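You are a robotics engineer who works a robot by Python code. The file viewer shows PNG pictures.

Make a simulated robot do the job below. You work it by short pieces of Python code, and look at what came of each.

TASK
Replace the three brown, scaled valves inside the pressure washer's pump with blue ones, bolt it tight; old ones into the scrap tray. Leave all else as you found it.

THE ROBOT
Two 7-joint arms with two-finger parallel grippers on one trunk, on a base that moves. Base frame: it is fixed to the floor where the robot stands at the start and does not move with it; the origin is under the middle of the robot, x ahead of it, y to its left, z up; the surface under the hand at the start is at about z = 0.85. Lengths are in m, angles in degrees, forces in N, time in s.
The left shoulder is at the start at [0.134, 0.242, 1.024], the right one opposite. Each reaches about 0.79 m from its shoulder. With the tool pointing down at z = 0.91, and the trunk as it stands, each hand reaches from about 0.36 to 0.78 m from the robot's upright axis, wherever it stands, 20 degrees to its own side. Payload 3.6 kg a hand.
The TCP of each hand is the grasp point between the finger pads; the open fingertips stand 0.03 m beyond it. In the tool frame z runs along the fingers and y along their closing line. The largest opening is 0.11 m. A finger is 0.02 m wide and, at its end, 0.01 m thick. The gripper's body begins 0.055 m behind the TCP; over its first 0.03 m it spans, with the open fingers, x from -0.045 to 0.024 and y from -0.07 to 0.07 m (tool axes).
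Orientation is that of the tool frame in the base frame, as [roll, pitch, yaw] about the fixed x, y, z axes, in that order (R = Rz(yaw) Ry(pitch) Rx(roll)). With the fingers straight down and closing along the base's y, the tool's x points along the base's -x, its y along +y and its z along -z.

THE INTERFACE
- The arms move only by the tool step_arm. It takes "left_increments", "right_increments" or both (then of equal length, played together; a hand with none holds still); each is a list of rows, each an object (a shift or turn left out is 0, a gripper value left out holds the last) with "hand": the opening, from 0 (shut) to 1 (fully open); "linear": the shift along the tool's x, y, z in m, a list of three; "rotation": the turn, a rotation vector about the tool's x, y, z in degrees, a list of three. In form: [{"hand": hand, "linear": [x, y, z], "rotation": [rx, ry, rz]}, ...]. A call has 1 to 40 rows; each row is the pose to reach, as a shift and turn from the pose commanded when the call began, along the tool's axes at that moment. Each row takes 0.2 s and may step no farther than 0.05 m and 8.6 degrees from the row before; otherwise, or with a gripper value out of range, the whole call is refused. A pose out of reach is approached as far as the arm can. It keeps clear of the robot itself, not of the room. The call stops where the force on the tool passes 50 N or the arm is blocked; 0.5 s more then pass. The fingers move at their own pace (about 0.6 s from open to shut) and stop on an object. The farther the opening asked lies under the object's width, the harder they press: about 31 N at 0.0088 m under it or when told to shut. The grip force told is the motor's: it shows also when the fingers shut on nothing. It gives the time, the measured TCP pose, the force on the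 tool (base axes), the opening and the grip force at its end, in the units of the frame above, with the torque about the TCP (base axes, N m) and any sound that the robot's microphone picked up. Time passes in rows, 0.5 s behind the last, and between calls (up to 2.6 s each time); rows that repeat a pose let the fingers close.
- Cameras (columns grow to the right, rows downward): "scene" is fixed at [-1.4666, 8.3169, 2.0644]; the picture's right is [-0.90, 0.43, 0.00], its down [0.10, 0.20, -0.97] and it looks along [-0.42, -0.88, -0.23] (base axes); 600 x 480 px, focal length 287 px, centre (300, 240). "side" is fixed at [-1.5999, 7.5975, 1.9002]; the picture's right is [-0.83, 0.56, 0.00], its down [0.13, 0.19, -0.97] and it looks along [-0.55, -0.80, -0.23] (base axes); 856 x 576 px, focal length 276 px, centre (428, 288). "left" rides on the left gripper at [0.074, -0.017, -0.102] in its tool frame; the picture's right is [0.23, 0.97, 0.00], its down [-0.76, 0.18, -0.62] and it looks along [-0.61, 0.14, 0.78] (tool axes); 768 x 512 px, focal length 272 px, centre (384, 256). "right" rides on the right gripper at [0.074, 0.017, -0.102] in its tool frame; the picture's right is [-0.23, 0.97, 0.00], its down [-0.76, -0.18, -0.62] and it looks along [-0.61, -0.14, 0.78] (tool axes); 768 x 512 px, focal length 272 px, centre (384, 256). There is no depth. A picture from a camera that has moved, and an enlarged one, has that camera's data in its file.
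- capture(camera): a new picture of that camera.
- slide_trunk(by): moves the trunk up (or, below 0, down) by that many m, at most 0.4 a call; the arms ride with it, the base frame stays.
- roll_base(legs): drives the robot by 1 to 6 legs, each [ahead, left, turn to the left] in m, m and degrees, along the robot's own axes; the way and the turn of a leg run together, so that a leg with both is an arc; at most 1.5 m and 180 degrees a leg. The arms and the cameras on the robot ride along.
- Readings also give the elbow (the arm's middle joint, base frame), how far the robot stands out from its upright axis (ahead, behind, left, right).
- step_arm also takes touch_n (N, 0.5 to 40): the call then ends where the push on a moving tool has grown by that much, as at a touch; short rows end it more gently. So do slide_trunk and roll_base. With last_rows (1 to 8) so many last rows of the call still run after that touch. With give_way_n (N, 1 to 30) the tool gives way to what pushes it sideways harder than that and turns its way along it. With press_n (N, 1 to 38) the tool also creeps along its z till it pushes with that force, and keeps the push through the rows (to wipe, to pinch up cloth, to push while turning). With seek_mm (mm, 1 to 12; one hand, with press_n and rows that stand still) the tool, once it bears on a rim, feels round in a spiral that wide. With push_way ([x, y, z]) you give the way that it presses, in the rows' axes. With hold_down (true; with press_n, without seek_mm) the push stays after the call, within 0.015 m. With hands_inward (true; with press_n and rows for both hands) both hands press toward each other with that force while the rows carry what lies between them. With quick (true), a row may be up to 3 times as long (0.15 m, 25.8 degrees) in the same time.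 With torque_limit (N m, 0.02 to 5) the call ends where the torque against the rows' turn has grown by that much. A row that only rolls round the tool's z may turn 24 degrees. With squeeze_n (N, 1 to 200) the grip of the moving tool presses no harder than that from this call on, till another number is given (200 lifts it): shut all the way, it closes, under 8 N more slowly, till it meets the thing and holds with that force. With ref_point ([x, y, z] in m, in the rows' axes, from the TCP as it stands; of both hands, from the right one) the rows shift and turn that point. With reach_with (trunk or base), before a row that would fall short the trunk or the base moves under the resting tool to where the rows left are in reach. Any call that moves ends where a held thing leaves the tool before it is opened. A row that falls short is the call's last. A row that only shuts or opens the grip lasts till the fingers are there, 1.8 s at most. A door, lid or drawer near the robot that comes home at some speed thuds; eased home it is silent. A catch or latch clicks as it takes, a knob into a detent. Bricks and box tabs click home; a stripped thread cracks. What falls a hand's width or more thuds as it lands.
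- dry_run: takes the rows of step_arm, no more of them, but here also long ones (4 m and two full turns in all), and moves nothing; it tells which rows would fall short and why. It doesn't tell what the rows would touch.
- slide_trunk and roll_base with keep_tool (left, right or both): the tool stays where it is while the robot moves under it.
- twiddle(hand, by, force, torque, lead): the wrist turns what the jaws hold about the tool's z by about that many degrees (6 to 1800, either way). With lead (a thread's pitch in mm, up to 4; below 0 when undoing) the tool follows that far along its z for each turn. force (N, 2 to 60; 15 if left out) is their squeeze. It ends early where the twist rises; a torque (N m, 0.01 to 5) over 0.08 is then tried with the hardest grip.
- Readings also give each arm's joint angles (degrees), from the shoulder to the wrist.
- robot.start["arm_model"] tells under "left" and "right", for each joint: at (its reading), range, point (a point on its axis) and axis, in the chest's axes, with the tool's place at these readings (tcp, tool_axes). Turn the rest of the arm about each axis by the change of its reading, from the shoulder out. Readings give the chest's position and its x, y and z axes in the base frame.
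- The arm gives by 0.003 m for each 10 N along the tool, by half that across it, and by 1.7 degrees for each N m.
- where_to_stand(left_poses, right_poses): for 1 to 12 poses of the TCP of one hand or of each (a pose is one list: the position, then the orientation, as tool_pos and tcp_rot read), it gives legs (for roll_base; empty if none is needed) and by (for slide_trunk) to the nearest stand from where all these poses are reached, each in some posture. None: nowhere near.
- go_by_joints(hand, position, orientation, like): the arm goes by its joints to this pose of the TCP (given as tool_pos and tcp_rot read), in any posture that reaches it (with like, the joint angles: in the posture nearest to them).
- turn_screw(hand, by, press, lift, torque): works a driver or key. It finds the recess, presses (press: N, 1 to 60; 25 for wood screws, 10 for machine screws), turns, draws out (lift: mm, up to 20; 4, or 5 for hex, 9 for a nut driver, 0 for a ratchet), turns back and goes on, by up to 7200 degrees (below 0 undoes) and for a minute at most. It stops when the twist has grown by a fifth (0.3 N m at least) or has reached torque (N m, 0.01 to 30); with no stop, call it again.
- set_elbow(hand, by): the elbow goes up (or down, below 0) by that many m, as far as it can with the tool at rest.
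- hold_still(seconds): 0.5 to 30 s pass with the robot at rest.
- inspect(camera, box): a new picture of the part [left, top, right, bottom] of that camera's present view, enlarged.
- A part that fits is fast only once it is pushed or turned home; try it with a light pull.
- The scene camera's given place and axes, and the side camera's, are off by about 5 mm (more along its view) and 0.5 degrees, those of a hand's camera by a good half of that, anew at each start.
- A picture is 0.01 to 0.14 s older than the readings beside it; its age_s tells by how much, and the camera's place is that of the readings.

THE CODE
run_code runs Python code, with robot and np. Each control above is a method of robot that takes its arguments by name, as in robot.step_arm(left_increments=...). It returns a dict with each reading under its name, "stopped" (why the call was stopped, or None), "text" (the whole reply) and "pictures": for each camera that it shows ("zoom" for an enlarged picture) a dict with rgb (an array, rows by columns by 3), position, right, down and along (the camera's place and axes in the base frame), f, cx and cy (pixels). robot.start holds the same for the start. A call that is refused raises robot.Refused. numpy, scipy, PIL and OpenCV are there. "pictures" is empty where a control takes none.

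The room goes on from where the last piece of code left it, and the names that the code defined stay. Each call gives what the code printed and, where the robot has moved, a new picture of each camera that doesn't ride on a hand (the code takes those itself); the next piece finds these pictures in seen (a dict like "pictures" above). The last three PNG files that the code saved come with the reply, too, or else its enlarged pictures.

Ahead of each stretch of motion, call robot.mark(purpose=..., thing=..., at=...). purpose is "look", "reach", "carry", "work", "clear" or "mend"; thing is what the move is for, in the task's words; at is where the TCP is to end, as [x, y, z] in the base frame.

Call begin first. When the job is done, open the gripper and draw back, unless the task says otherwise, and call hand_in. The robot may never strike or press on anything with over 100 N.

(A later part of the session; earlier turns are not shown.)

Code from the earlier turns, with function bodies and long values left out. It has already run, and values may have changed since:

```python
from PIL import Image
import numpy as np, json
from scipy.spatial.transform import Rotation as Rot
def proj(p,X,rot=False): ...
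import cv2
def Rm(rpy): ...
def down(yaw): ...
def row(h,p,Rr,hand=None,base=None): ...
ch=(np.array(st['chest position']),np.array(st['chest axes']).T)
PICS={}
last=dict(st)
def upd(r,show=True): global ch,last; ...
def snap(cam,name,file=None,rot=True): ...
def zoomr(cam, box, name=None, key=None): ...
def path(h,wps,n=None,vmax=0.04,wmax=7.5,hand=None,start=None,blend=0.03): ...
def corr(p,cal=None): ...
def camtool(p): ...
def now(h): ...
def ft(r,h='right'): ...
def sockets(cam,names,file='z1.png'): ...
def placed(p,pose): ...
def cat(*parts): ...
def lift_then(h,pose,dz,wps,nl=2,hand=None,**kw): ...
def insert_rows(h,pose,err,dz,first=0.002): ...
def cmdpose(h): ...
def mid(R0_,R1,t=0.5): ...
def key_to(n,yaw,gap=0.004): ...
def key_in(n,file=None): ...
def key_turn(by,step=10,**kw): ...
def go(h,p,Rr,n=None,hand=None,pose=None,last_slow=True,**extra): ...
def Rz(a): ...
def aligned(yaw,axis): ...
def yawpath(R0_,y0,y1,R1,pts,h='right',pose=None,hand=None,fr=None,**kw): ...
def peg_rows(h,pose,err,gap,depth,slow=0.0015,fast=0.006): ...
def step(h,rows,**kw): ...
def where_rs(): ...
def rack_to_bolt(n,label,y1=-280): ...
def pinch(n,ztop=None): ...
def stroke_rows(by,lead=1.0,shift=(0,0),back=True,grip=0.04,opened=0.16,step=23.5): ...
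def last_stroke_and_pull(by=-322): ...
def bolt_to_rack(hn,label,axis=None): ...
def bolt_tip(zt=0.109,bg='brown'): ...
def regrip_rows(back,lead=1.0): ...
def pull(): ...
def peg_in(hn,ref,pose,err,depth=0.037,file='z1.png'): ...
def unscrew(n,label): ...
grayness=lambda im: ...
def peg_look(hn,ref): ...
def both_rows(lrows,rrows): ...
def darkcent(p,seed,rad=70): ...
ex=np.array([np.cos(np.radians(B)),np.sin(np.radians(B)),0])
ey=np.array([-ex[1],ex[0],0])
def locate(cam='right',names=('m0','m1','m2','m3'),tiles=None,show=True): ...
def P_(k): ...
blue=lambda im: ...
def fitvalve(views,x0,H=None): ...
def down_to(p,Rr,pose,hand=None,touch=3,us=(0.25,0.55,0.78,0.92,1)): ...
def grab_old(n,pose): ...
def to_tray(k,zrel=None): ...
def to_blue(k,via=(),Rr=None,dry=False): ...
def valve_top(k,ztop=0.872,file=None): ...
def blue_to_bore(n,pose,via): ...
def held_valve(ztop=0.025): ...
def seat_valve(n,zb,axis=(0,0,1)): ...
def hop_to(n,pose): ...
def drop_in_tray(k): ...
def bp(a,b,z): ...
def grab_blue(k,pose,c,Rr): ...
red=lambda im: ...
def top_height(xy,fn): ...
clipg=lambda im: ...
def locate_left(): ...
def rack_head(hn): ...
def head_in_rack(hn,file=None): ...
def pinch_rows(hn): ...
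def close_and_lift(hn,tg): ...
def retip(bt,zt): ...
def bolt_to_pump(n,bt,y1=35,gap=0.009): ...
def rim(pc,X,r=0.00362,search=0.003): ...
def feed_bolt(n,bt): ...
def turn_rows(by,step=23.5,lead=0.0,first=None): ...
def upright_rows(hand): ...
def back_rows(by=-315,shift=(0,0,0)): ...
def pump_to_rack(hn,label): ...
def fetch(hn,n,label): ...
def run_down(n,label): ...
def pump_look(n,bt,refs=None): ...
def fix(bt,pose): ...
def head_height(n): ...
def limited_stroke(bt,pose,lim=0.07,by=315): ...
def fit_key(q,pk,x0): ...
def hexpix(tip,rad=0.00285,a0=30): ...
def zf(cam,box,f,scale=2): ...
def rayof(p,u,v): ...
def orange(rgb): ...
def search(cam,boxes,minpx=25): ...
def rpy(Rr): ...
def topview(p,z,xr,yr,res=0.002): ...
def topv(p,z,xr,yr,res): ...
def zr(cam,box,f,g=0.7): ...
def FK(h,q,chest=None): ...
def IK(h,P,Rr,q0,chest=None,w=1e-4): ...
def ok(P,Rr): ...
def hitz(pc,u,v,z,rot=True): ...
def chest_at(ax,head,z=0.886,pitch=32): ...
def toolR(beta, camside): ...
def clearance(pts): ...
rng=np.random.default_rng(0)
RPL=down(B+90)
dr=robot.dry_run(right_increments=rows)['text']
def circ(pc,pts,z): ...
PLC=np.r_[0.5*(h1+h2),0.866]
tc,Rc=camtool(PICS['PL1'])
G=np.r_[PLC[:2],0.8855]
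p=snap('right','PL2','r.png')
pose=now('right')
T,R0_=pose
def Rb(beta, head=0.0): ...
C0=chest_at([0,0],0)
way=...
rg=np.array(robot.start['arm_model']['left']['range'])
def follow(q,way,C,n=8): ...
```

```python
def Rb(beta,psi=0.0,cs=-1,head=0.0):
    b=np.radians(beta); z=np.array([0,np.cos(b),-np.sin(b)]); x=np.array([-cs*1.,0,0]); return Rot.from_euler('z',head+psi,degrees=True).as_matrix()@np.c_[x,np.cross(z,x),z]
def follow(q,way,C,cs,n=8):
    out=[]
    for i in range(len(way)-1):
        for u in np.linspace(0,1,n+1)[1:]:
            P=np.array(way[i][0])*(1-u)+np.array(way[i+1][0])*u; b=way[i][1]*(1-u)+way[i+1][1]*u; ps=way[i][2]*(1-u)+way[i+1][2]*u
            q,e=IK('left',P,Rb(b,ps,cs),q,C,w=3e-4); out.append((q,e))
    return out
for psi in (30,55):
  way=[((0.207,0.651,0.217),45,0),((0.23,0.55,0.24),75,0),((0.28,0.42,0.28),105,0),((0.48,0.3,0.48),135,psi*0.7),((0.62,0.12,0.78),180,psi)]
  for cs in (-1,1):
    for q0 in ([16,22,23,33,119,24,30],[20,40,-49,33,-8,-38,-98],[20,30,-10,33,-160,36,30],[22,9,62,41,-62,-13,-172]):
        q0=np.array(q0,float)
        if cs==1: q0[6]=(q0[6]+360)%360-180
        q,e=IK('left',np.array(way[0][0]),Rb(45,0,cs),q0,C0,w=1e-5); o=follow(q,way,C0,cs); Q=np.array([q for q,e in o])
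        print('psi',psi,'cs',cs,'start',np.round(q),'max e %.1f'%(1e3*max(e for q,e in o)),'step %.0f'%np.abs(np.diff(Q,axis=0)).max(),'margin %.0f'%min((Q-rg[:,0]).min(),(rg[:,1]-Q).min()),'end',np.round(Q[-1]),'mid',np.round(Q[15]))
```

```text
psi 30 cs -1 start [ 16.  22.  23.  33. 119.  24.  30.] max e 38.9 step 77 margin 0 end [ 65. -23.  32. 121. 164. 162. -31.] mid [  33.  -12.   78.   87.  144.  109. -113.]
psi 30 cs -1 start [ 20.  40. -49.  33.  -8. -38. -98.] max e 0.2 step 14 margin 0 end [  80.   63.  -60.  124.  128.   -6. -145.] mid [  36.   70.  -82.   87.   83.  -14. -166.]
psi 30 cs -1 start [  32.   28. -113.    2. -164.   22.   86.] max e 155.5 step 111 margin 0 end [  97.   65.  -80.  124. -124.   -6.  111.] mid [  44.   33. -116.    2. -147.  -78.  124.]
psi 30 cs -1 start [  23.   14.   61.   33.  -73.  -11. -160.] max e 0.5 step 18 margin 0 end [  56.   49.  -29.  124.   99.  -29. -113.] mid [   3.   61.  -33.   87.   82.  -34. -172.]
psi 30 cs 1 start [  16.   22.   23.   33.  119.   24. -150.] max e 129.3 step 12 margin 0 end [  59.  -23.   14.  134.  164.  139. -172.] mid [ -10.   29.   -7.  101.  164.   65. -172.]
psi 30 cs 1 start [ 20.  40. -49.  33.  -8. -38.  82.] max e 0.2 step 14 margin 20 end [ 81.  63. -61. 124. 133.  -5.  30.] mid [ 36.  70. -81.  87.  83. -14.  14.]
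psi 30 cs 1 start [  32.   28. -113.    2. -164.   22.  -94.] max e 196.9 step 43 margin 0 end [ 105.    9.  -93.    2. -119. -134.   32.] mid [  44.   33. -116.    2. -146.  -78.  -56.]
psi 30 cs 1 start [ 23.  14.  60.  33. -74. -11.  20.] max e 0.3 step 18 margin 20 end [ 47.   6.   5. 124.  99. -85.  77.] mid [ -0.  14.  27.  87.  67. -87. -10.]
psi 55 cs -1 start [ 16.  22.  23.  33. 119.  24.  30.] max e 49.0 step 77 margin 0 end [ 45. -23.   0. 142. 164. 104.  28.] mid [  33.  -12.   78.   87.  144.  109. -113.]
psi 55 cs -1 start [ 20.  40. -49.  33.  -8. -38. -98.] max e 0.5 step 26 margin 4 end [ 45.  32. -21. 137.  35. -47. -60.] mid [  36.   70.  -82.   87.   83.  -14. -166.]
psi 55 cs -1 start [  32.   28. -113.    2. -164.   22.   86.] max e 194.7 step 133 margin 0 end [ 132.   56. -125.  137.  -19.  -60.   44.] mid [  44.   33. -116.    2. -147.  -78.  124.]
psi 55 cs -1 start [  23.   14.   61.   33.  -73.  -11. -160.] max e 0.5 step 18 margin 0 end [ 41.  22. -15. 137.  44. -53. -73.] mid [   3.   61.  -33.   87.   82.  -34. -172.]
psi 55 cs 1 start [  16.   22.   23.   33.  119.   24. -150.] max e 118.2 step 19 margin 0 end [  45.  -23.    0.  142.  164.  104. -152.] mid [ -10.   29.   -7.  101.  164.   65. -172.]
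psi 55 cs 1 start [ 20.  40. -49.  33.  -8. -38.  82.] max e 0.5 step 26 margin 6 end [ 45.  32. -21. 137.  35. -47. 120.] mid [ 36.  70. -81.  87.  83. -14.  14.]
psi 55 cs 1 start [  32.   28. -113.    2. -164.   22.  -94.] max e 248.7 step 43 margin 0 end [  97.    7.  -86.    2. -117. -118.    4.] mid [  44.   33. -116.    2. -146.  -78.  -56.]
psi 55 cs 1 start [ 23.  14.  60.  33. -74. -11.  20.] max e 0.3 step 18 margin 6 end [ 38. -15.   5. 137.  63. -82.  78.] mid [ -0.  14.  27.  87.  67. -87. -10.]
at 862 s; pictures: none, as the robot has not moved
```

```python
RL=Rb(180,30,1); TL=np.array([0.47,0.03,1.115]); print(RL)
PCH=TL+RL[:,2]*(0.105+0.004)       # plate centre at the hand-over (26 mm between the pads)
TR=PCH+[0,0,0.019]; RR=down(120)
preL=TL-RL[:,2]*0.055
q0=np.array(last['left_joint angles'])
def jcheck(h,q0,q1,n=10,C=None):
    for u in np.linspace(0,1,n+1):
        T,Rt,pts=FK(h,q0+(q1-q0)*u,C); tip=T+Rt[:,2]*0.03; cam=T+Rt@[0.10,0,-0.11]
        print(round(u,1),'tip',np.round(tip,2),'ex %.2f'%(tip@ex),'cam',np.round(cam,2),'z',np.round(Rt[:,2],2),'wrist',np.round(pts[5],2),'elbow',np.round(pts[3],2))
for g in ([81,63,-61,124,133,-5,30],[70,40,-60,115,-100,30,-90],[60,40,-40,110,60,-30,90]):
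    q1,e=IK('left',preL,RL,g,w=1e-4); print(np.round(q1),e)
q1,e=IK('left',preL,RL,[81,63,-61,124,133,-5,30],w=1e-4); jcheck('left',q0,q1)
```

```text
[[-0.866 -0.     0.5  ]
 [-0.5    0.    -0.866]
 [ 0.    -1.    -0.   ]]
[ 94.  42. -96. 136. 154.  40.  -3.] 1.6937264729980783e-05
[  47.   28.  -47.  136. -162.   48.  -79.] 1.907093250036951e-05
[ 42.  24. -42. 136.  48. -52. 119.] 1.1884349575022067e-05
0.0 tip [0.16 0.6  0.82] ex 0.03 cam [0.08 0.66 0.96] z [ 0.  0. -1.] wrist [0.16 0.6  1.04] elbow [0.13 0.61 1.33]
0.1 tip [0.17 0.54 0.8 ] ex 0.06 cam [0.07 0.54 0.94] z [ 0.04 -0.18 -0.98] wrist [0.17 0.58 1.01] elbow [0.1  0.63 1.29]
0.2 tip [0.2  0.46 0.79] ex 0.10 cam [0.14 0.44 0.95] z [ 0.08 -0.42 -0.9 ] wrist [0.18 0.55 0.99] elbow [0.08 0.65 1.25]
0.3 tip [0.24 0.38 0.82] ex 0.16 cam [0.23 0.4  0.99] z [ 0.15 -0.67 -0.73] wrist [0.21 0.52 0.98] elbow [0.08 0.65 1.2 ]
0.4 tip [0.29 0.3  0.87] ex 0.22 cam [0.32 0.4  1.01] z [ 0.23 -0.85 -0.47] wrist [0.24 0.49 0.97] elbow [0.1  0.66 1.16]
0.5 tip [0.34 0.24 0.94] ex 0.28 cam [0.39 0.4  0.99] z [ 0.3  -0.94 -0.17] wrist [0.27 0.45 0.97] elbow [0.13 0.65 1.12]
0.6 tip [0.39 0.2  1.01] ex 0.33 cam [0.42 0.37 0.96] z [ 0.36 -0.93  0.09] wrist [0.31 0.41 0.99] elbow [0.17 0.64 1.1 ]
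0.7 tip [0.42 0.18 1.07] ex 0.38 cam [0.42 0.3  0.95] z [ 0.43 -0.87  0.25] wrist [0.33 0.37 1.01] elbow [0.21 0.62 1.09]
0.8 tip [0.45 0.14 1.11] ex 0.41 cam [0.38 0.22 0.98] z [ 0.49 -0.82  0.28] wrist [0.35 0.32 1.05] elbow [0.26 0.6  1.09]
0.9 tip [0.47 0.1  1.12] ex 0.44 cam [0.33 0.16 1.04] z [ 0.53 -0.83  0.2 ] wrist [0.35 0.28 1.08] elbow [0.3  0.57 1.11]
1.0 tip [0.46 0.05 1.11] ex 0.44 cam [0.3  0.12 1.11] z [ 0.5  -0.87  0.  ] wrist [0.35 0.24 1.12] elbow [0.34 0.53 1.14]
at 862 s; pictures: none, as the robot has not moved
```

```python
TL=np.array([0.50,0.0,1.115]); poseL=now('left')
for cs in (1,-1):
  for psi in (30,15):
    RL=Rb(180,psi,cs); preL=TL-RL[:,2]*0.055
    rows=path('left',[(np.array([0.2,0.56,1.06]),mid(poseL[1],RL,0.2)),(np.array([0.4,0.33,1.14]),mid(poseL[1],RL,0.7)),(preL,RL)],start=poseL,wmax=8.0,vmax=0.045,blend=0.06)
    print(cs,psi,len(rows),robot.dry_run(left_increments=rows)['text'])
RL=Rb(180,30,1); preL=TL-RL[:,2]*0.055
# two-stage joint way
q0=np.array(last['left_joint angles'])
qa,e=IK('left',np.array([0.3,0.56,1.12]),down(0),q0,w=1e-3); print(np.round(qa),e)
for g in ([81,63,-61,124,133,-5,30],[47,28,-47,136,-162,48,-79],[42,24,-42,136,48,-52,119]):
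    q1,e=IK('left',preL,RL,g,w=1e-4); print(np.round(q1),e)
```

```text
1 30 20 left hand would fall short: row 3, 4, 5, 6, 7, 8, 9, 10, 11, 12, 13, 14, 15, 16, 17, 20 (row 3: joint 2, 5 at its end (1 is at the shoulder); short by 0.01 m and 1.0 degrees; another posture of the arm reaches the last pose; with reach_with the robot looks for a place from which the rows are in reach)
1 15 20 left hand would fall short: row 3, 4, 5, 6, 7, 8, 9, 10, 11, 12, 13, 14, 15, 16, 17, 18, 19 (row 3: joint 2, 5 at its end (1 is at the shoulder); short by 0.012 m and 1.0 degrees; another posture of the arm reaches the last pose; with reach_with the robot looks for a place from which the rows are in reach)
-1 30 22 left hand would fall short: row 4, 5, 6, 7, 8, 9, 10, 11, 12, 13, 14, 15, 16, 17, 18, 19, 20, 21, 22 (row 4: joint 2, 4 at its end (1 is at the shoulder); short by 0.044 m and 5.0 degrees; another posture of the arm reaches the last pose; with reach_with the robot looks for a place from which the rows are in reach)
-1 15 22 left hand would fall short: row 4, 5, 6, 7, 8, 9, 10, 11, 12, 13, 14, 15, 16, 17, 18, 19, 20, 21, 22 (row 4: joint 2, 5 at its end (1 is at the shoulder); short by 0.046 m and 6.0 degrees; another posture of the arm reaches the last pose; with reach_with the robot looks for a place from which the rows are in reach)
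[  36.  133.  -23.  134.  -89.   84. -172.] 0.056693688969523356
[ 95.  35. -97. 127. 154.  38.  -0.] 1.5841281642467228e-05
[  51.   22.  -49.  127. -161.   46.  -80.] 1.2182510646375848e-06
[ 46.  18. -44. 127.  47. -50. 117.] 1.2119078871273558e-06
at 862 s; pictures: scene, side
```

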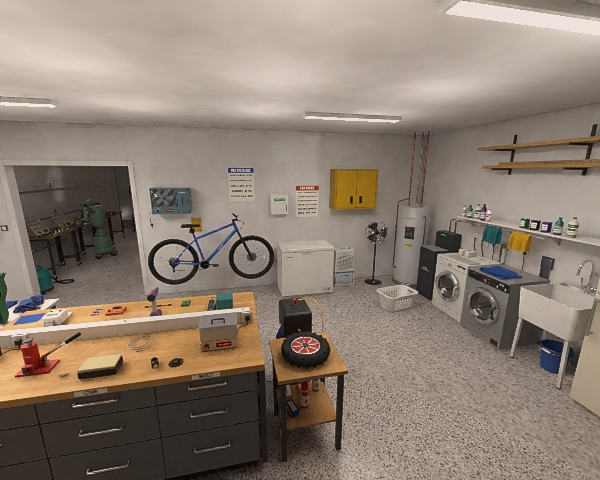

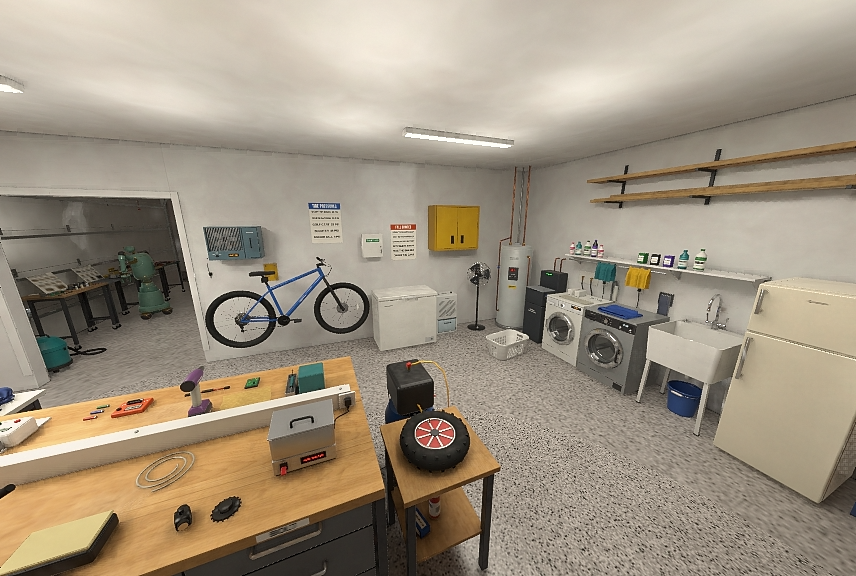

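```python
def body(h,q,C=None,ext=0.0):
    T,Rt,p=FK(h,q,C); S=[]
    for u in (0.5,0.75,1): S.append((p[1]+(p[3]-p[1])*u,0.05))
    for u in (0.25,0.5,0.75,1): S.append((p[3]+(p[5]-p[3])*u,0.05))
    s=-1 if h=='left' else 1
    for loc,r_ in (([0,0,-0.13],0.05),([-0.01,0.045,-0.07],0.038),([-0.01,-0.045,-0.07],0.038),([0.08,s*0.017,-0.11],0.03),([0,0.05,0.02],0.018),([0,-0.05,0.02],0.018),([0,0,0.02],0.018)):
        S.append((T+Rt@np.array(loc),r_))
    if ext:
        for zz in (0.07,0.14,ext): S.append((T+Rt[:,2]*zz,0.036))
    return np.array([a for a,b in S]),np.array([b for a,b in S]),T
def boxd(P,lo,hi): return np.linalg.norm(np.maximum(0,np.maximum(np.array(lo)-P,P-np.array(hi))),axis=1)
def clear(h,q,C=None,ext=0.0,detail=False):
    P,r_,T=body(h,q,C,ext); Bc=np.c_[P@ex,P@ey,P[:,2]]; cp,cR=C or ch; L=(P-cp)@cR
    d={'bench':boxd(Bc,[0.25,-3,0.818],[0.75,3,0.89])-r_,'pump':boxd(Bc,[0.33,0.11,0.85],[0.43,0.30,1.0])-r_,'sheet':boxd(Bc,[0.58,0.19,0.85],[0.8,0.66,1.13])-r_,'door':0.8-Bc[:,0]-r_,
       'chest':(boxd(L,[-0.15,-0.16,-0.31],[0.11,0.16,0.10])-r_)[2:],'head':np.linalg.norm(L-[0.04,0,0.25],axis=1)-0.1-r_,'floor':P[:,2]-r_}
    return {k:round(float(v.min()),3) for k,v in d.items()} if detail else min(v.min() for v in d.values())
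def legok(h,qa,qb,C=None,ext=0.0,n=10):
    Q=[qa+(qb-qa)*u for u in np.linspace(0,1,n+1)]; T=np.array([FK(h,q,C)[0] for q in Q]); a,b=T[0],T[-1]
    t=np.clip((T-a)@(b-a)/((b-a)@(b-a)+1e-9),0,1); dev=np.linalg.norm(T-(a+t[:,None]*(b-a)),axis=1).max(); sink=min(a[2],b[2])-T[:,2].min()
    return min(clear(h,q,C,ext) for q in Q[1:]),dev,sink
q0=np.array(last['left_joint angles']); RL=Rb(180,30,1); preL=TL-RL[:,2]*0.055
q1,e=IK('left',preL,RL,[65,25,-62,127,30,-45,130],w=1e-4); print(np.round(q1),e,clear('left',q1,detail=True),clear('left',q0,detail=True))
best=[]
for t in range(500):
    qv=q0+(q1-q0)*rng.uniform(0.3,0.8)+rng.normal(0,[25,20,25,20,30,30,30]); qv=np.clip(qv,rg[:,0]+8,rg[:,1]-8)
    if clear('left',qv)<0.04: continue
    a=legok('left',q0,qv,n=8); 
    if a[0]<0.03 or a[1]>0.17 or a[2]>0.04: continue
    b=legok('left',qv,q1,n=8)
    if b[0]<0.03 or b[1]>0.17 or b[2]>0.04: continue
    Tv=FK('left',qv)[0]; best.append((np.linalg.norm(Tv-FK('left',q0)[0])+np.linalg.norm(Tv-preL)+0.001*(np.abs(qv-q0).max()+np.abs(qv-q1).max()),np.round(qv),np.round(Tv,2),np.round(a,2),np.round(b,2)))
best.sort(key=lambda x:x[0]); print(len(best)); [print(b) for b in best[:5]];
```

```text
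[ 59.  28. -58. 127.  34. -41. 137.] 8.074305515040802e-07 {'bench': 0.06, 'pump': 0.032, 'sheet': 0.111, 'door': 0.317, 'chest': 0.139, 'head': 0.211, 'floor': 0.943} {'bench': 0.16, 'pump': 0.375, 'sheet': 0.487, 'door': 0.707, 'chest': 0.257, 'head': 0.261, 'floor': 0.812}
0
at 862 s; pictures: none, as the robot has not moved
```

```python
TL=np.array([0.50,0.0,1.135]); RL=Rb(180,30,1); preL=TL-RL[:,2]*0.055
def findvia(h,q0,q1,C=None,ext=0.0,iters=14,pop=40,need=0.05,seed=0):
    rg=np.array(robot.start['arm_model'][h]['range']); rng=np.random.default_rng(seed)
    T0=FK(h,q0,C)[0]; T1=FK(h,q1,C)[0]
    def cost(qv):
        a=legok(h,q0,qv,C,ext,6); b=legok(h,qv,q1,C,ext,6); Tv=FK(h,qv,C)[0]
        pen=sum(10*max(0,need-x[0])+10*max(0,x[1]-0.15)+10*max(0,x[2]-0.03) for x in(a,b))
        return pen+np.linalg.norm(Tv-T0)+np.linalg.norm(Tv-T1)+0.001*(np.abs(qv-q0).max()+np.abs(qv-q1).max()),a,b
    m=0.5*(q0+q1); s=np.full(7,30.)
    for it in range(iters):
        X=np.clip(m+s*rng.normal(size=(pop,7)),rg[:,0]+6,rg[:,1]-6); c=np.array([cost(x)[0] for x in X]); E=X[np.argsort(c)[:8]]; m=E.mean(0); s=0.5*s+0.6*E.std(0)
    return m,cost(m)
for g in ([59,28,-58,127,34,-41,137],[45,22,-45,127,-155,46,-80]):
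    q1,e=IK('left',preL,RL,g,w=1e-4); qv,c=findvia('left',q0,q1); print(np.round(q1),'via',np.round(qv),np.round(FK('left',qv)[0],2),c)
```

```text
[ 62.  28. -57. 128.  37. -43. 139.] via [ 46. 133. -43. 137. -58.  82. -49.] [0.24 0.46 1.08] (np.float64(1.0483409232369911), (np.float64(0.07502042684058263), np.float64(0.0676665930794802), np.float64(0.0)), (np.float64(0.05199832203081493), np.float64(0.09613942773727852), np.float64(0.0)))
[  52.   20.  -46.  128. -160.   51.  -83.] via [  88.  138.  -88.  137. -153.  -65. -143.] [0.28 0.45 1.16] (np.float64(1.2047649304948338), (np.float64(0.050577756113384706), np.float64(0.09338555783650358), np.float64(0.0)), (np.float64(0.031961656375435965), np.float64(0.09916125589454382), np.float64(0.00799120197533365)))
at 862 s; pictures: none, as the robot has not moved
```

```python
q1,e=IK('left',TL,RL,[59,28,-58,127,34,-41,137],w=1e-4); qv=np.array([46,133,-43,137,-58,82,-49.])
print(np.round(q1),legok('left',qv,q1),clear('left',q1,detail=True))
robot.mark(purpose='mend',thing='hand the plate to the left hand',at=TL.tolist())
Tv,Rv,_=FK('left',qv)
r=upd(robot.go_by_joints(hand='left',position=Tv.tolist(),orientation=rpy(Rv),like=qv.tolist()),False); print(r['left_joint angles'],r['left_tool_pos'],r.get('stopped'))
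qn=np.array(r['left_joint angles']); chk=legok('left',qn,q1); print(chk)
if chk[0]>0.03:
    r=upd(robot.go_by_joints(hand='left',position=TL.tolist(),orientation=rpy(RL),like=q1.tolist()),False); print(r['left_joint angles'],r['left_tool_pos'],r.get('stopped'))
print(r['right_tool_pos'],r['right_grip_width'],r['chest position'])
```

```text
[ 65.  18. -59. 117.  35. -42. 137.] (np.float64(0.024274644899265802), np.float64(0.12117741063395472), np.float64(0.0028596053072560412)) {'bench': 0.067, 'pump': 0.049, 'sheet': 0.096, 'door': 0.28, 'chest': 0.16, 'head': 0.215, 'floor': 0.957}
[46.6, 132.8, -43.0, 137.1, -58.1, 82.5, -48.4] [0.2421, 0.4598, 1.0756] None
(np.float64(0.024303012673784336), np.float64(0.12087911267609544), np.float64(0.002551070539351219))
[0.4485, -0.5483, 0.9054] 0.0675 [0.072, 0.1004, 1.1704]
at 864 s; pictures: scene, side
```

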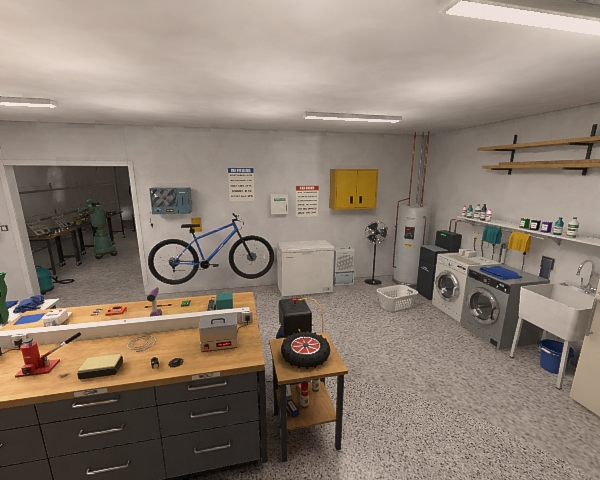

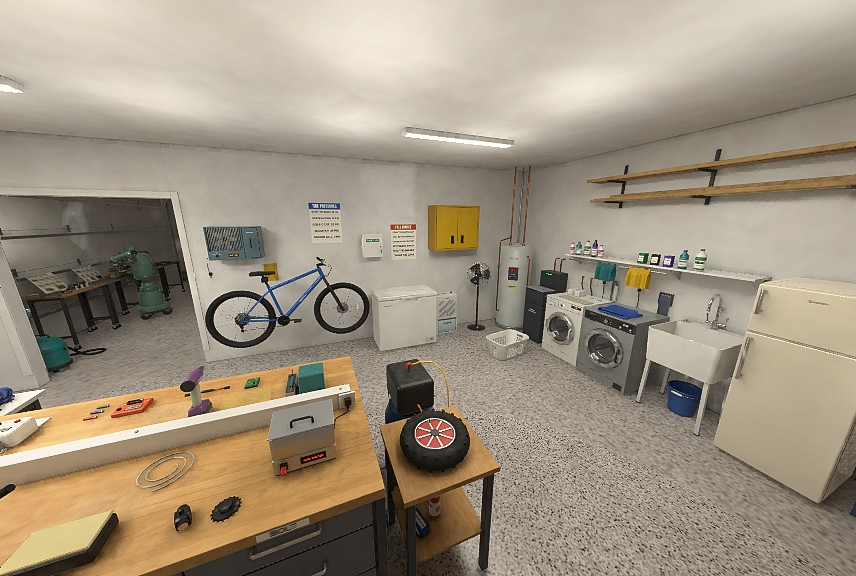

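```python
TL=np.array([0.49,0.01,1.165]); q1,e=IK('left',TL,RL,[62,28,-57,128,37,-43,139],w=1e-4); qn=np.array(last['left_joint angles']); chk=legok('left',qn,q1,n=20); print(np.round(q1),chk)
assert chk[0]>0.04
robot.mark(purpose='mend',thing='hand the plate to the left hand',at=TL.tolist())
r=upd(robot.go_by_joints(hand='left',position=TL.tolist(),orientation=rpy(RL),like=q1.tolist()),False); print(r['left_joint angles'],r['left_tool_pos'],r.get('stopped'))
pL=now('left'); pose=now('right'); RR=down(120)
TR=pL[0]+RL[:,2]*(0.109+0.045)+[0,0,0.019]; print(TR)
rows=path('right',[(pose[0]+[0,0.01,0.07],pose[1]),(TR+RL[:,2]*0.06-[0,0,0.01],mid(pose[1],RR,0.9)),(TR,RR)],start=pose,vmax=0.035,blend=0.05)
dr=robot.dry_run(right_increments=rows)['text']; print(len(rows),dr)
if dr.startswith('every'):
    r=step('right',rows); print(r['right_joint angles'])
    snap('left','HO1','l.png'); snap('right','HO1r','r.png')
```

```text
[ 68.  20. -58. 121.  39. -47. 140.] (np.float64(0.03373973258672519), np.float64(0.12039343855207107), np.float64(0.0022141223002190014))
Traceback (most recent call last):
  File "code158", line 2, in <module>
    assert chk[0]>0.04
           ^^^^^^^^^^^
AssertionError
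at 864 s; pictures: none, as the robot has not moved
```

```python
for u in np.linspace(0,1,11): print(round(u,1),np.round(FK('left',qn+(q1-qn)*u)[0],2),clear('left',qn+(q1-qn)*u,detail=True))
for TLx in ([0.49,0.01,1.165],[0.47,0.05,1.15],[0.47,0.05,1.18]):
  for g in ([62,28,-57,128,37,-43,139],[85,30,-80,125,20,-40,150]):
    q1,e=IK('left',np.array(TLx),RL,g,w=1e-4); print(TLx,np.round(q1),np.round(legok('left',qn,q1,n=20),3))
```

```text
0.0 [0.24 0.46 1.08] {'bench': 0.158, 'pump': 0.246, 'sheet': 0.334, 'door': 0.551, 'chest': 0.139, 'head': 0.262, 'floor': 1.018}
0.1 [0.29 0.42 1.08] {'bench': 0.127, 'pump': 0.181, 'sheet': 0.296, 'door': 0.514, 'chest': 0.137, 'head': 0.282, 'floor': 1.011}
0.2 [0.34 0.38 1.09] {'bench': 0.128, 'pump': 0.144, 'sheet': 0.261, 'door': 0.481, 'chest': 0.162, 'head': 0.29, 'floor': 1.018}
0.3 [0.39 0.34 1.11] {'bench': 0.149, 'pump': 0.106, 'sheet': 0.231, 'door': 0.451, 'chest': 0.185, 'head': 0.292, 'floor': 1.039}
0.4 [0.43 0.31 1.13] {'bench': 0.17, 'pump': 0.09, 'sheet': 0.179, 'door': 0.394, 'chest': 0.187, 'head': 0.304, 'floor': 1.06}
0.5 [0.47 0.27 1.15] {'bench': 0.15, 'pump': 0.108, 'sheet': 0.133, 'door': 0.343, 'chest': 0.189, 'head': 0.295, 'floor': 1.04}
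0.6 [0.5  0.24 1.17] {'bench': 0.144, 'pump': 0.092, 'sheet': 0.091, 'door': 0.299, 'chest': 0.201, 'head': 0.272, 'floor': 1.034}
0.7 [0.52 0.19 1.17] {'bench': 0.147, 'pump': 0.053, 'sheet': 0.055, 'door': 0.267, 'chest': 0.196, 'head': 0.257, 'floor': 1.007}
0.8 [0.53 0.14 1.17] {'bench': 0.114, 'pump': 0.074, 'sheet': 0.034, 'door': 0.253, 'chest': 0.181, 'head': 0.247, 'floor': 0.988}
0.9 [0.52 0.08 1.17] {'bench': 0.091, 'pump': 0.088, 'sheet': 0.041, 'door': 0.26, 'chest': 0.168, 'head': 0.23, 'floor': 0.978}
1.0 [0.49 0.01 1.16] {'bench': 0.085, 'pump': 0.073, 'sheet': 0.106, 'door': 0.292, 'chest': 0.148, 'head': 0.185, 'floor': 0.975}
[0.49, 0.01, 1.165] [ 68.  20. -58. 121.  39. -47. 140.] [0.034 0.12  0.002]
[0.49, 0.01, 1.165] [ 82.  26. -73. 121.  26. -40. 161.] [0.043 0.112 0.003]
[0.47, 0.05, 1.15] [ 64.  28. -57. 129.  39. -46. 140.] [0.051 0.098 0.003]
[0.47, 0.05, 1.15] [ 79.  34. -72. 129.  24. -39. 162.] [0.055 0.089 0.004]
[0.47, 0.05, 1.18] [ 69.  27. -55. 129.  44. -49. 143.] [0.066 0.104 0.002]
[0.47, 0.05, 1.18] [ 84.  34. -71. 129.  30. -41. 163.] [0.076 0.094 0.002]
at 864 s; pictures: none, as the robot has not moved
```

```python
TL=np.array([0.48,0.03,1.155]); q1,e=IK('left',TL,RL,[64,28,-57,128,37,-45,139],w=1e-4); print(np.round(q1),legok('left',qn,q1,n=20))
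robot.mark(purpose='mend',thing='hand the plate to the left hand',at=TL.tolist())
r=upd(robot.go_by_joints(hand='left',position=TL.tolist(),orientation=rpy(RL),like=q1.tolist()),False); print(r['left_joint angles'],r['left_tool_pos'],r.get('stopped'))
pL=now('left'); pose=now('right'); RR=down(120)
TR=pL[0]+RL[:,2]*(0.109+0.045)+[0,0,0.019]; print(TR)
rows=path('right',[(pose[0]+[0,0.01,0.07],pose[1]),(TR+RL[:,2]*0.05-[0,0,0.01],mid(pose[1],RR,0.9)),(TR,RR)],start=pose,vmax=0.035,blend=0.05)
dr=robot.dry_run(right_increments=rows)['text']; print(len(rows),dr)
if dr.startswith('every'):
    r=step('right',rows); print(r['right_joint angles'])
    snap('left','HO1','l.png'); snap('right','HO1r','r.png')
```

```text
[ 66.  24. -58. 125.  39. -46. 140.] (np.float64(0.0498386457156724), np.float64(0.1084040814303384), np.float64(0.002579361551411141))
Traceback (most recent call last):
  File "code160", line 3, in <module>
    r=upd(robot.go_by_joints(hand='left',position=TL.tolist(),orientation=rpy(RL),like=q1.tolist()),False); print(r['left_joint angles'],r['left_tool_pos'],r.get('stopped'))
          ~~~~~~~~~~~~~~~~~~^^^^^^^^^^^^^^^^^^^^^^^^^^^^^^^^^^^^^^^^^^^^^^^^^^^^^^^^^^^^^^^^^^^^^^^
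Refused: it found no way there; nothing moved
at 864 s; pictures: scene, side
```

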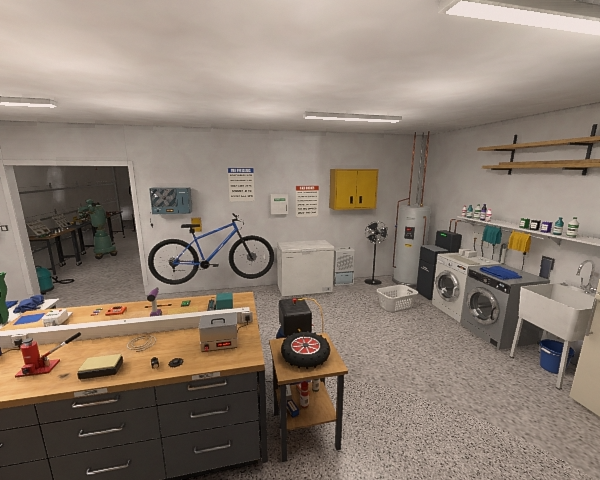

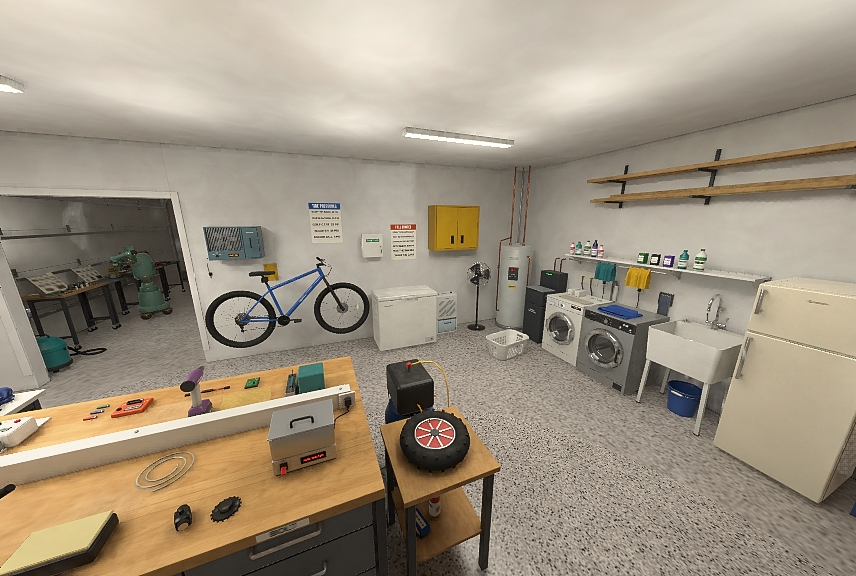

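```python
poseL=now('left'); print(poseL, last['left_joint angles'])
for cs in (1,-1):
  for psi in (45,30,10):
    RLx=Rb(180,psi,cs)
    rows=path('left',[(np.array([0.42,0.33,1.15]),mid(poseL[1],RLx,0.5)),(TL,RLx)],start=poseL,wmax=8.0,vmax=0.045,blend=0.06)
    print(cs,psi,len(rows),robot.dry_run(left_increments=rows)['text'])
for g in ([45,22,-45,127,-155,46,-80],[95,35,-97,127,154,38,0],[90,40,-90,127,-10,-40,160]):
    q1,e=IK('left',TL,RL,g,w=1e-4); print(np.round(q1),e,np.round(legok('left',qn,q1,n=20),3))
for g in ([60,35,-50,120,-84,68,9],[60,53,-45,120,150,-46,-158],[65,25,-58,125,39,-46,-40],[45,22,-45,127,-155,46,100]):
    q1,e=IK('left',TL,Rb(180,30,-1),g,w=1e-4); print(np.round(q1),e,np.round(legok('left',qn,q1,n=20),3))
```

```text
(array([0.2417, 0.4597, 1.0751]), array([[ 0.8944, -0.4394, -0.0833],
       [-0.4253, -0.7782, -0.462 ],
       [ 0.1382,  0.4487, -0.8829]])) [46.6, 132.8, -43.0, 137.1, -58.1, 82.5, -48.4]
1 45 19 left hand would fall short: row 10, 11, 12, 13, 14, 15, 16, 17, 18, 19 (row 10: joint 4 at its end (1 is at the shoulder); short by 0.019 m and 5.0 degrees; another posture of the arm reaches the last pose; with reach_with the robot looks for a place from which the rows are in reach)
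1 30 20 left hand would fall short: row 12, 13, 14, 15, 16, 17, 18, 19, 20 (row 12: joint 4 at its end (1 is at the shoulder); short by 0.011 m and 3.0 degrees; another posture of the arm reaches the last pose; with reach_with the robot looks for a place from which the rows are in reach)
1 10 21 every row is in reach
-1 45 14 every row is in reach
-1 30 14 every row is in reach
-1 10 14 every row is in reach
[  56.   17.  -47.  125. -161.   54.  -82.] 2.6329061948269753e-06 [-0.018  0.164  0.094]
[103.  32. -96. 125. 162.  38.   0.] 2.299596526462408e-06 [0.052 0.208 0.   ]
[ 86.  31. -79. 125.  18. -39. 172.] 4.62030537759459e-06 [0.056 0.097 0.004]
[  42.   -1.  -31.  125. -162.   71.   68.] 2.0516066630506676e-05 [-0.018  0.15   0.1  ]
[ 108.   31. -102.  125.  157.   39. -172.] 2.8851809719600413e-05 [0.066 0.202 0.   ]
[ 66.  24. -57. 125.  39. -46. -40.] 1.7402316368139389e-07 [0.065 0.108 0.003]
[  56.   17.  -47.  125. -161.   54.   98.] 2.6312372327234477e-06 [-0.006  0.164  0.094]
at 864 s; pictures: scene, side
```

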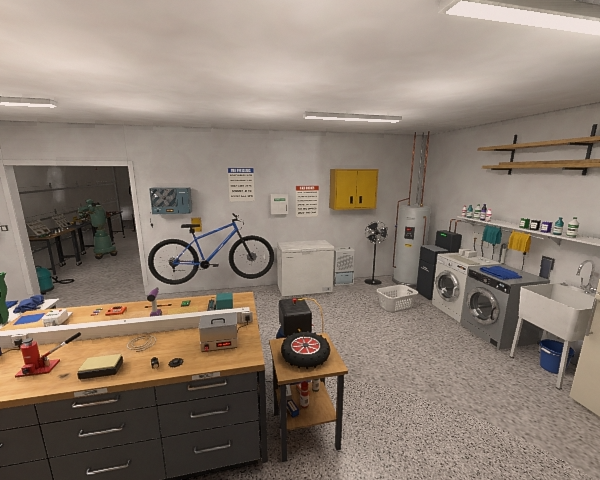

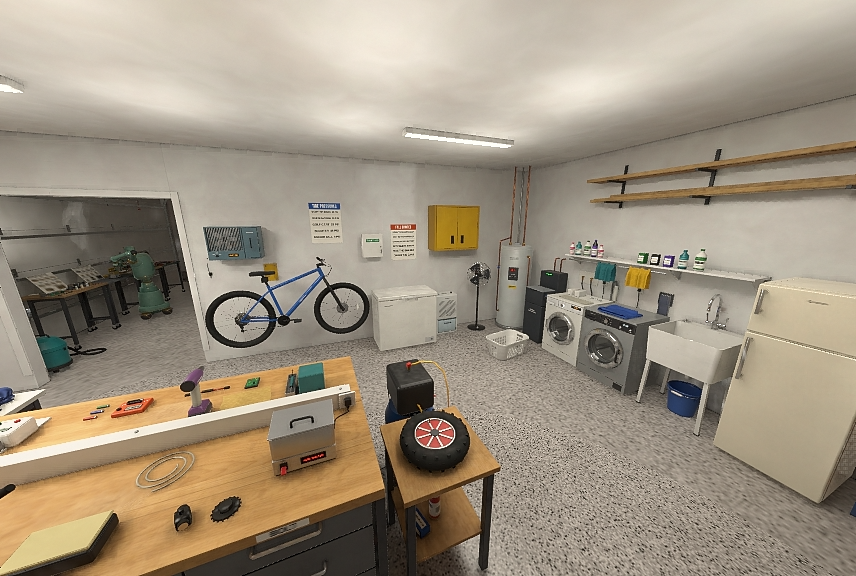

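```python
RL=Rb(180,30,-1); poseL=now('left'); pose=now('right'); RR=down(120); TL=np.array([0.48,0.03,1.14])
TR=TL+RL[:,2]*(0.109+0.05)+[0,0,0.019]-RL[:,0]*0.0148
rowsR=path('right',[(pose[0]+[0,0.01,0.07],pose[1]),(TR+RL[:,2]*0.06-[0,0,0.01],mid(pose[1],RR,0.9)),(TR,RR)],start=pose,vmax=0.033,blend=0.05)
n=max(len(rowsR),16)
rowsR=path('right',[(pose[0]+[0,0.01,0.07],pose[1]),(TR+RL[:,2]*0.06-[0,0,0.01],mid(pose[1],RR,0.9)),(TR,RR)],start=pose,vmax=0.033,blend=0.05,n=n+2)
rowsL=path('left',[(np.array([0.42,0.3,1.15]),mid(poseL[1],RL,0.6)),(TL,RL)],start=poseL,wmax=8.0,vmax=0.045,blend=0.06,hand=0.3,n=n); rowsL+=[rowsL[-1]]*2
dr=robot.dry_run(left_increments=rowsL,right_increments=rowsR)['text']; print(n,dr)
if dr.startswith('every'):
    robot.mark(purpose='mend',thing='hand the plate to the left hand',at=TL.tolist())
    r=upd(robot.step_arm(left_increments=rowsL,right_increments=rowsR),False); print(ft(r,'left')); print(ft(r)); print(r['left_joint angles'],r['left_elbow'],r['right_joint angles'])
    snap('left','HO1','l.png'); snap('right','HO1r','r.png'); print(now('left'),now('right'))
```

```text
19 every row is in reach
z 1.1386 yaw -150.5 F [0.3, 0.9, -0.4] T [0.01, 0.02, 0.0] q7 48 w 0.0325  
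z 1.1613 yaw 120.0 F [0.2, -0.5, -0.1] T [0.02, -0.01, 0.01] q7 58 w 0.0675  
[117.6, 27.4, -113.9, 125.0, -13.2, -44.5, 47.6] [0.3717, 0.466, 1.2457] [120.9, 36.9, -88.4, 82.6, -124.6, 134.7, 58.2]
(array([0.477 , 0.028 , 1.1388]), array([[ 0.8706, -0.0008,  0.4921],
       [ 0.4921, -0.0032, -0.8706],
       [ 0.0023,  1.    , -0.0024]])) (array([ 0.5452, -0.1159,  1.1612]), array([[ 0.5003, -0.8658,  0.0029],
       [-0.8658, -0.5003,  0.0034],
       [-0.0015, -0.0042, -1.    ]]))
at 871 s; pictures: scene, side, l.png, r.png
```

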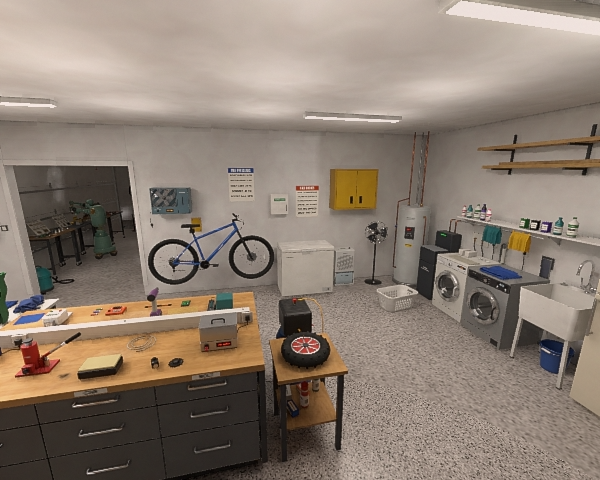

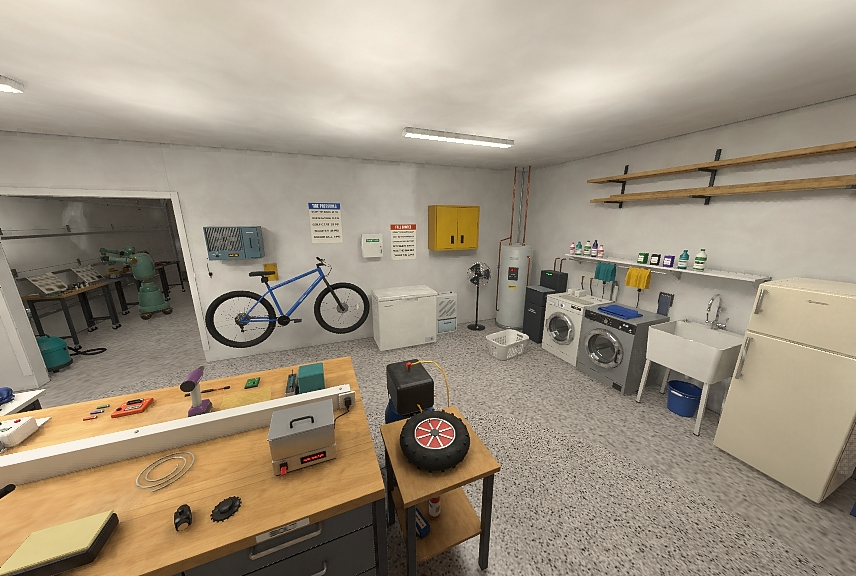

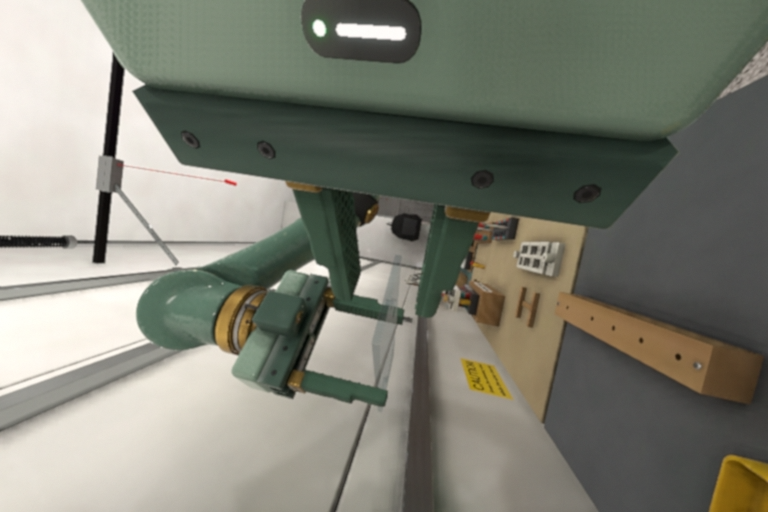

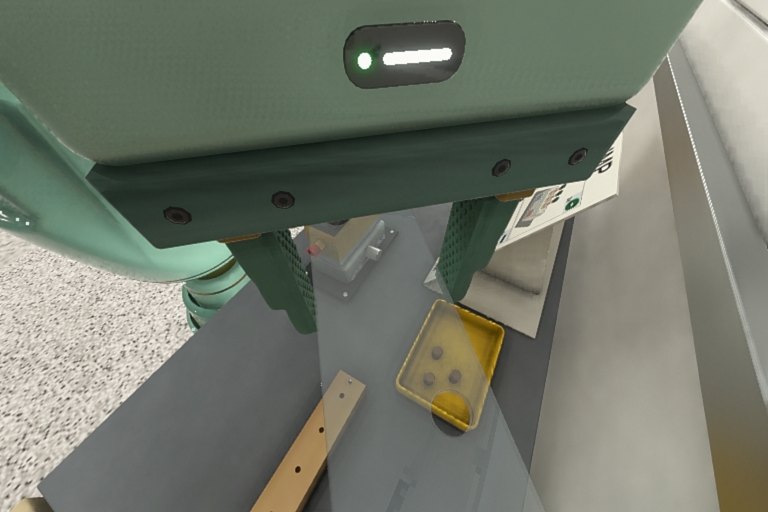

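```python
tg,Rg=camtool(PICS['PL3']); PinR=Rg.T@(PLC-tg); print('plate centre in right tool',PinR)
def plate_pts(C_,ax,wd,nm):   # corners (top and bottom), holes
    return [C_+ax*a*0.105+wd*b*0.0335+nm*c*0.002 for a in(-1,1) for b in(-1,1) for c in(-1,1)]
pR=now('right'); pL=now('left'); Cw=pR[0]+pR[1]@PinR
p=zoomr('left',[330,240,450,400]); pc=placed(p,pL); H_,W_=np.asarray(p['rgb']).shape[:2]
im=np.ascontiguousarray(np.asarray(Image.fromarray(np.asarray(p['rgb']).astype(np.uint8)).rotate(180))); sc_=2
im=cv2.resize(im,None,fx=sc_,fy=sc_)
for X in plate_pts(Cw,pR[1][:,0],pR[1][:,1],pR[1][:,2]):
    u,v=proj(pc,X); cv2.circle(im,(int((W_-u)*sc_),int((H_-v)*sc_)),2,(255,0,0),-1)
Image.fromarray(im).save('z1.png'); print('plate centre in left tool',pL[1].T@(Cw-pL[0]), np.round(pL[1].T@pR[1],3))
```

```text
plate centre in right tool [-0.      0.001   0.0201]
plate centre in left tool [-0.0124  0.0027  0.1588] [[ 0.01  -1.     0.002]
 [ 0.001 -0.002 -1.   ]
 [ 1.     0.01   0.001]]
at 871 s; pictures: z1.png
```

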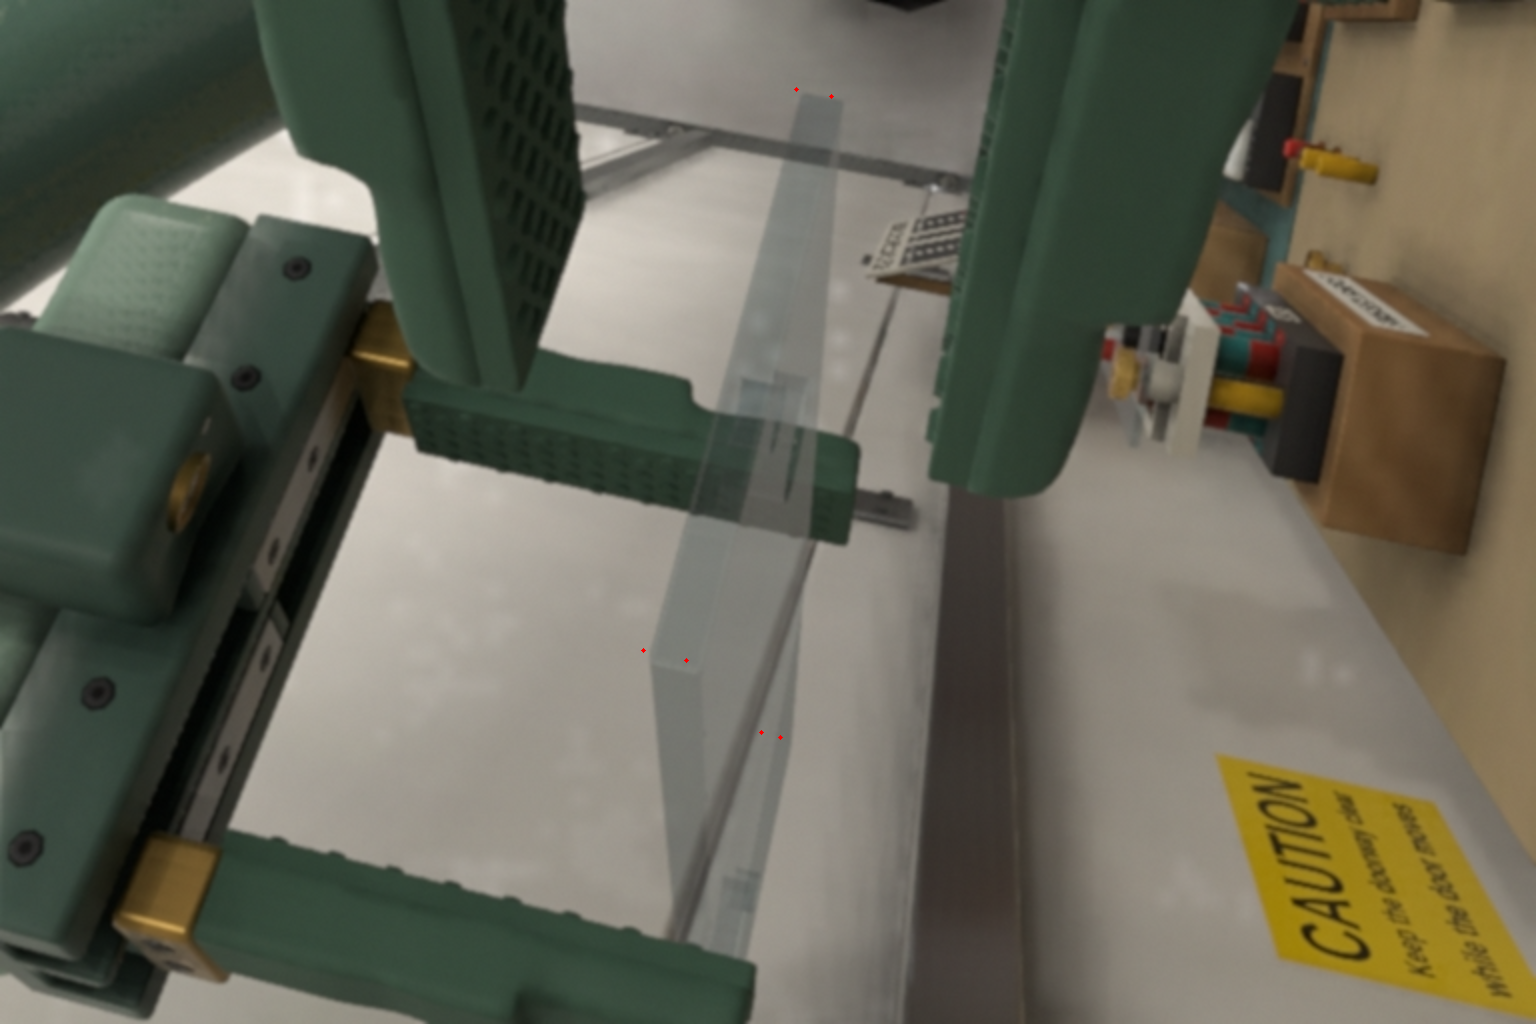

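```python
d=np.array([0.002,0.0017,0.0498])
rows=[{'linear':(d*np.array([min(1,2*u),min(1,2*u),u])).tolist(),'hand':0.2} for u in (0.25,0.6,0.88,1.0)]
r=step('left',rows,touch_n=4)
pR=now('right'); pL=now('left'); Cl=pL[1].T@(pR[0]+pR[1]@PinR-pL[0])+[0,-0.001,0]; print(Cl)
if abs(Cl[1])<0.003 and abs(Cl[2]-0.109)<0.003:
    r=step('left',[{'linear':[0,float(Cl[1]),0],'hand':0.0}]*3,squeeze_n=200); print(ft(r),r['left_grip_force'])
    snap('left','HO2','l.png')
```

```text
z 1.1432 yaw -150.5 F [0.1, 0.7, 0.1] T [0.03, 0.0, 0.02] q7 48 w 0.0216   | off mm [-0.2 -0.5  1.8] deg [-0.    0.04  0.01]
[-0.0142 -0.002   0.1091]
z 1.1394 yaw -150.5 F [0.8, -1.3, 1.6] T [0.01, 0.01, 0.01] q7 48 w 0.0046   | off mm [ 0.1  0.4 -0.2] deg [ 0.06 -0.04 -0.04]
z 1.1599 yaw 119.9 F [0.6, 0.0, -1.7] T [-0.15, -0.04, 0.01] q7 58 w 0.0675   31.2
at 874 s; pictures: scene, side, l.png
```

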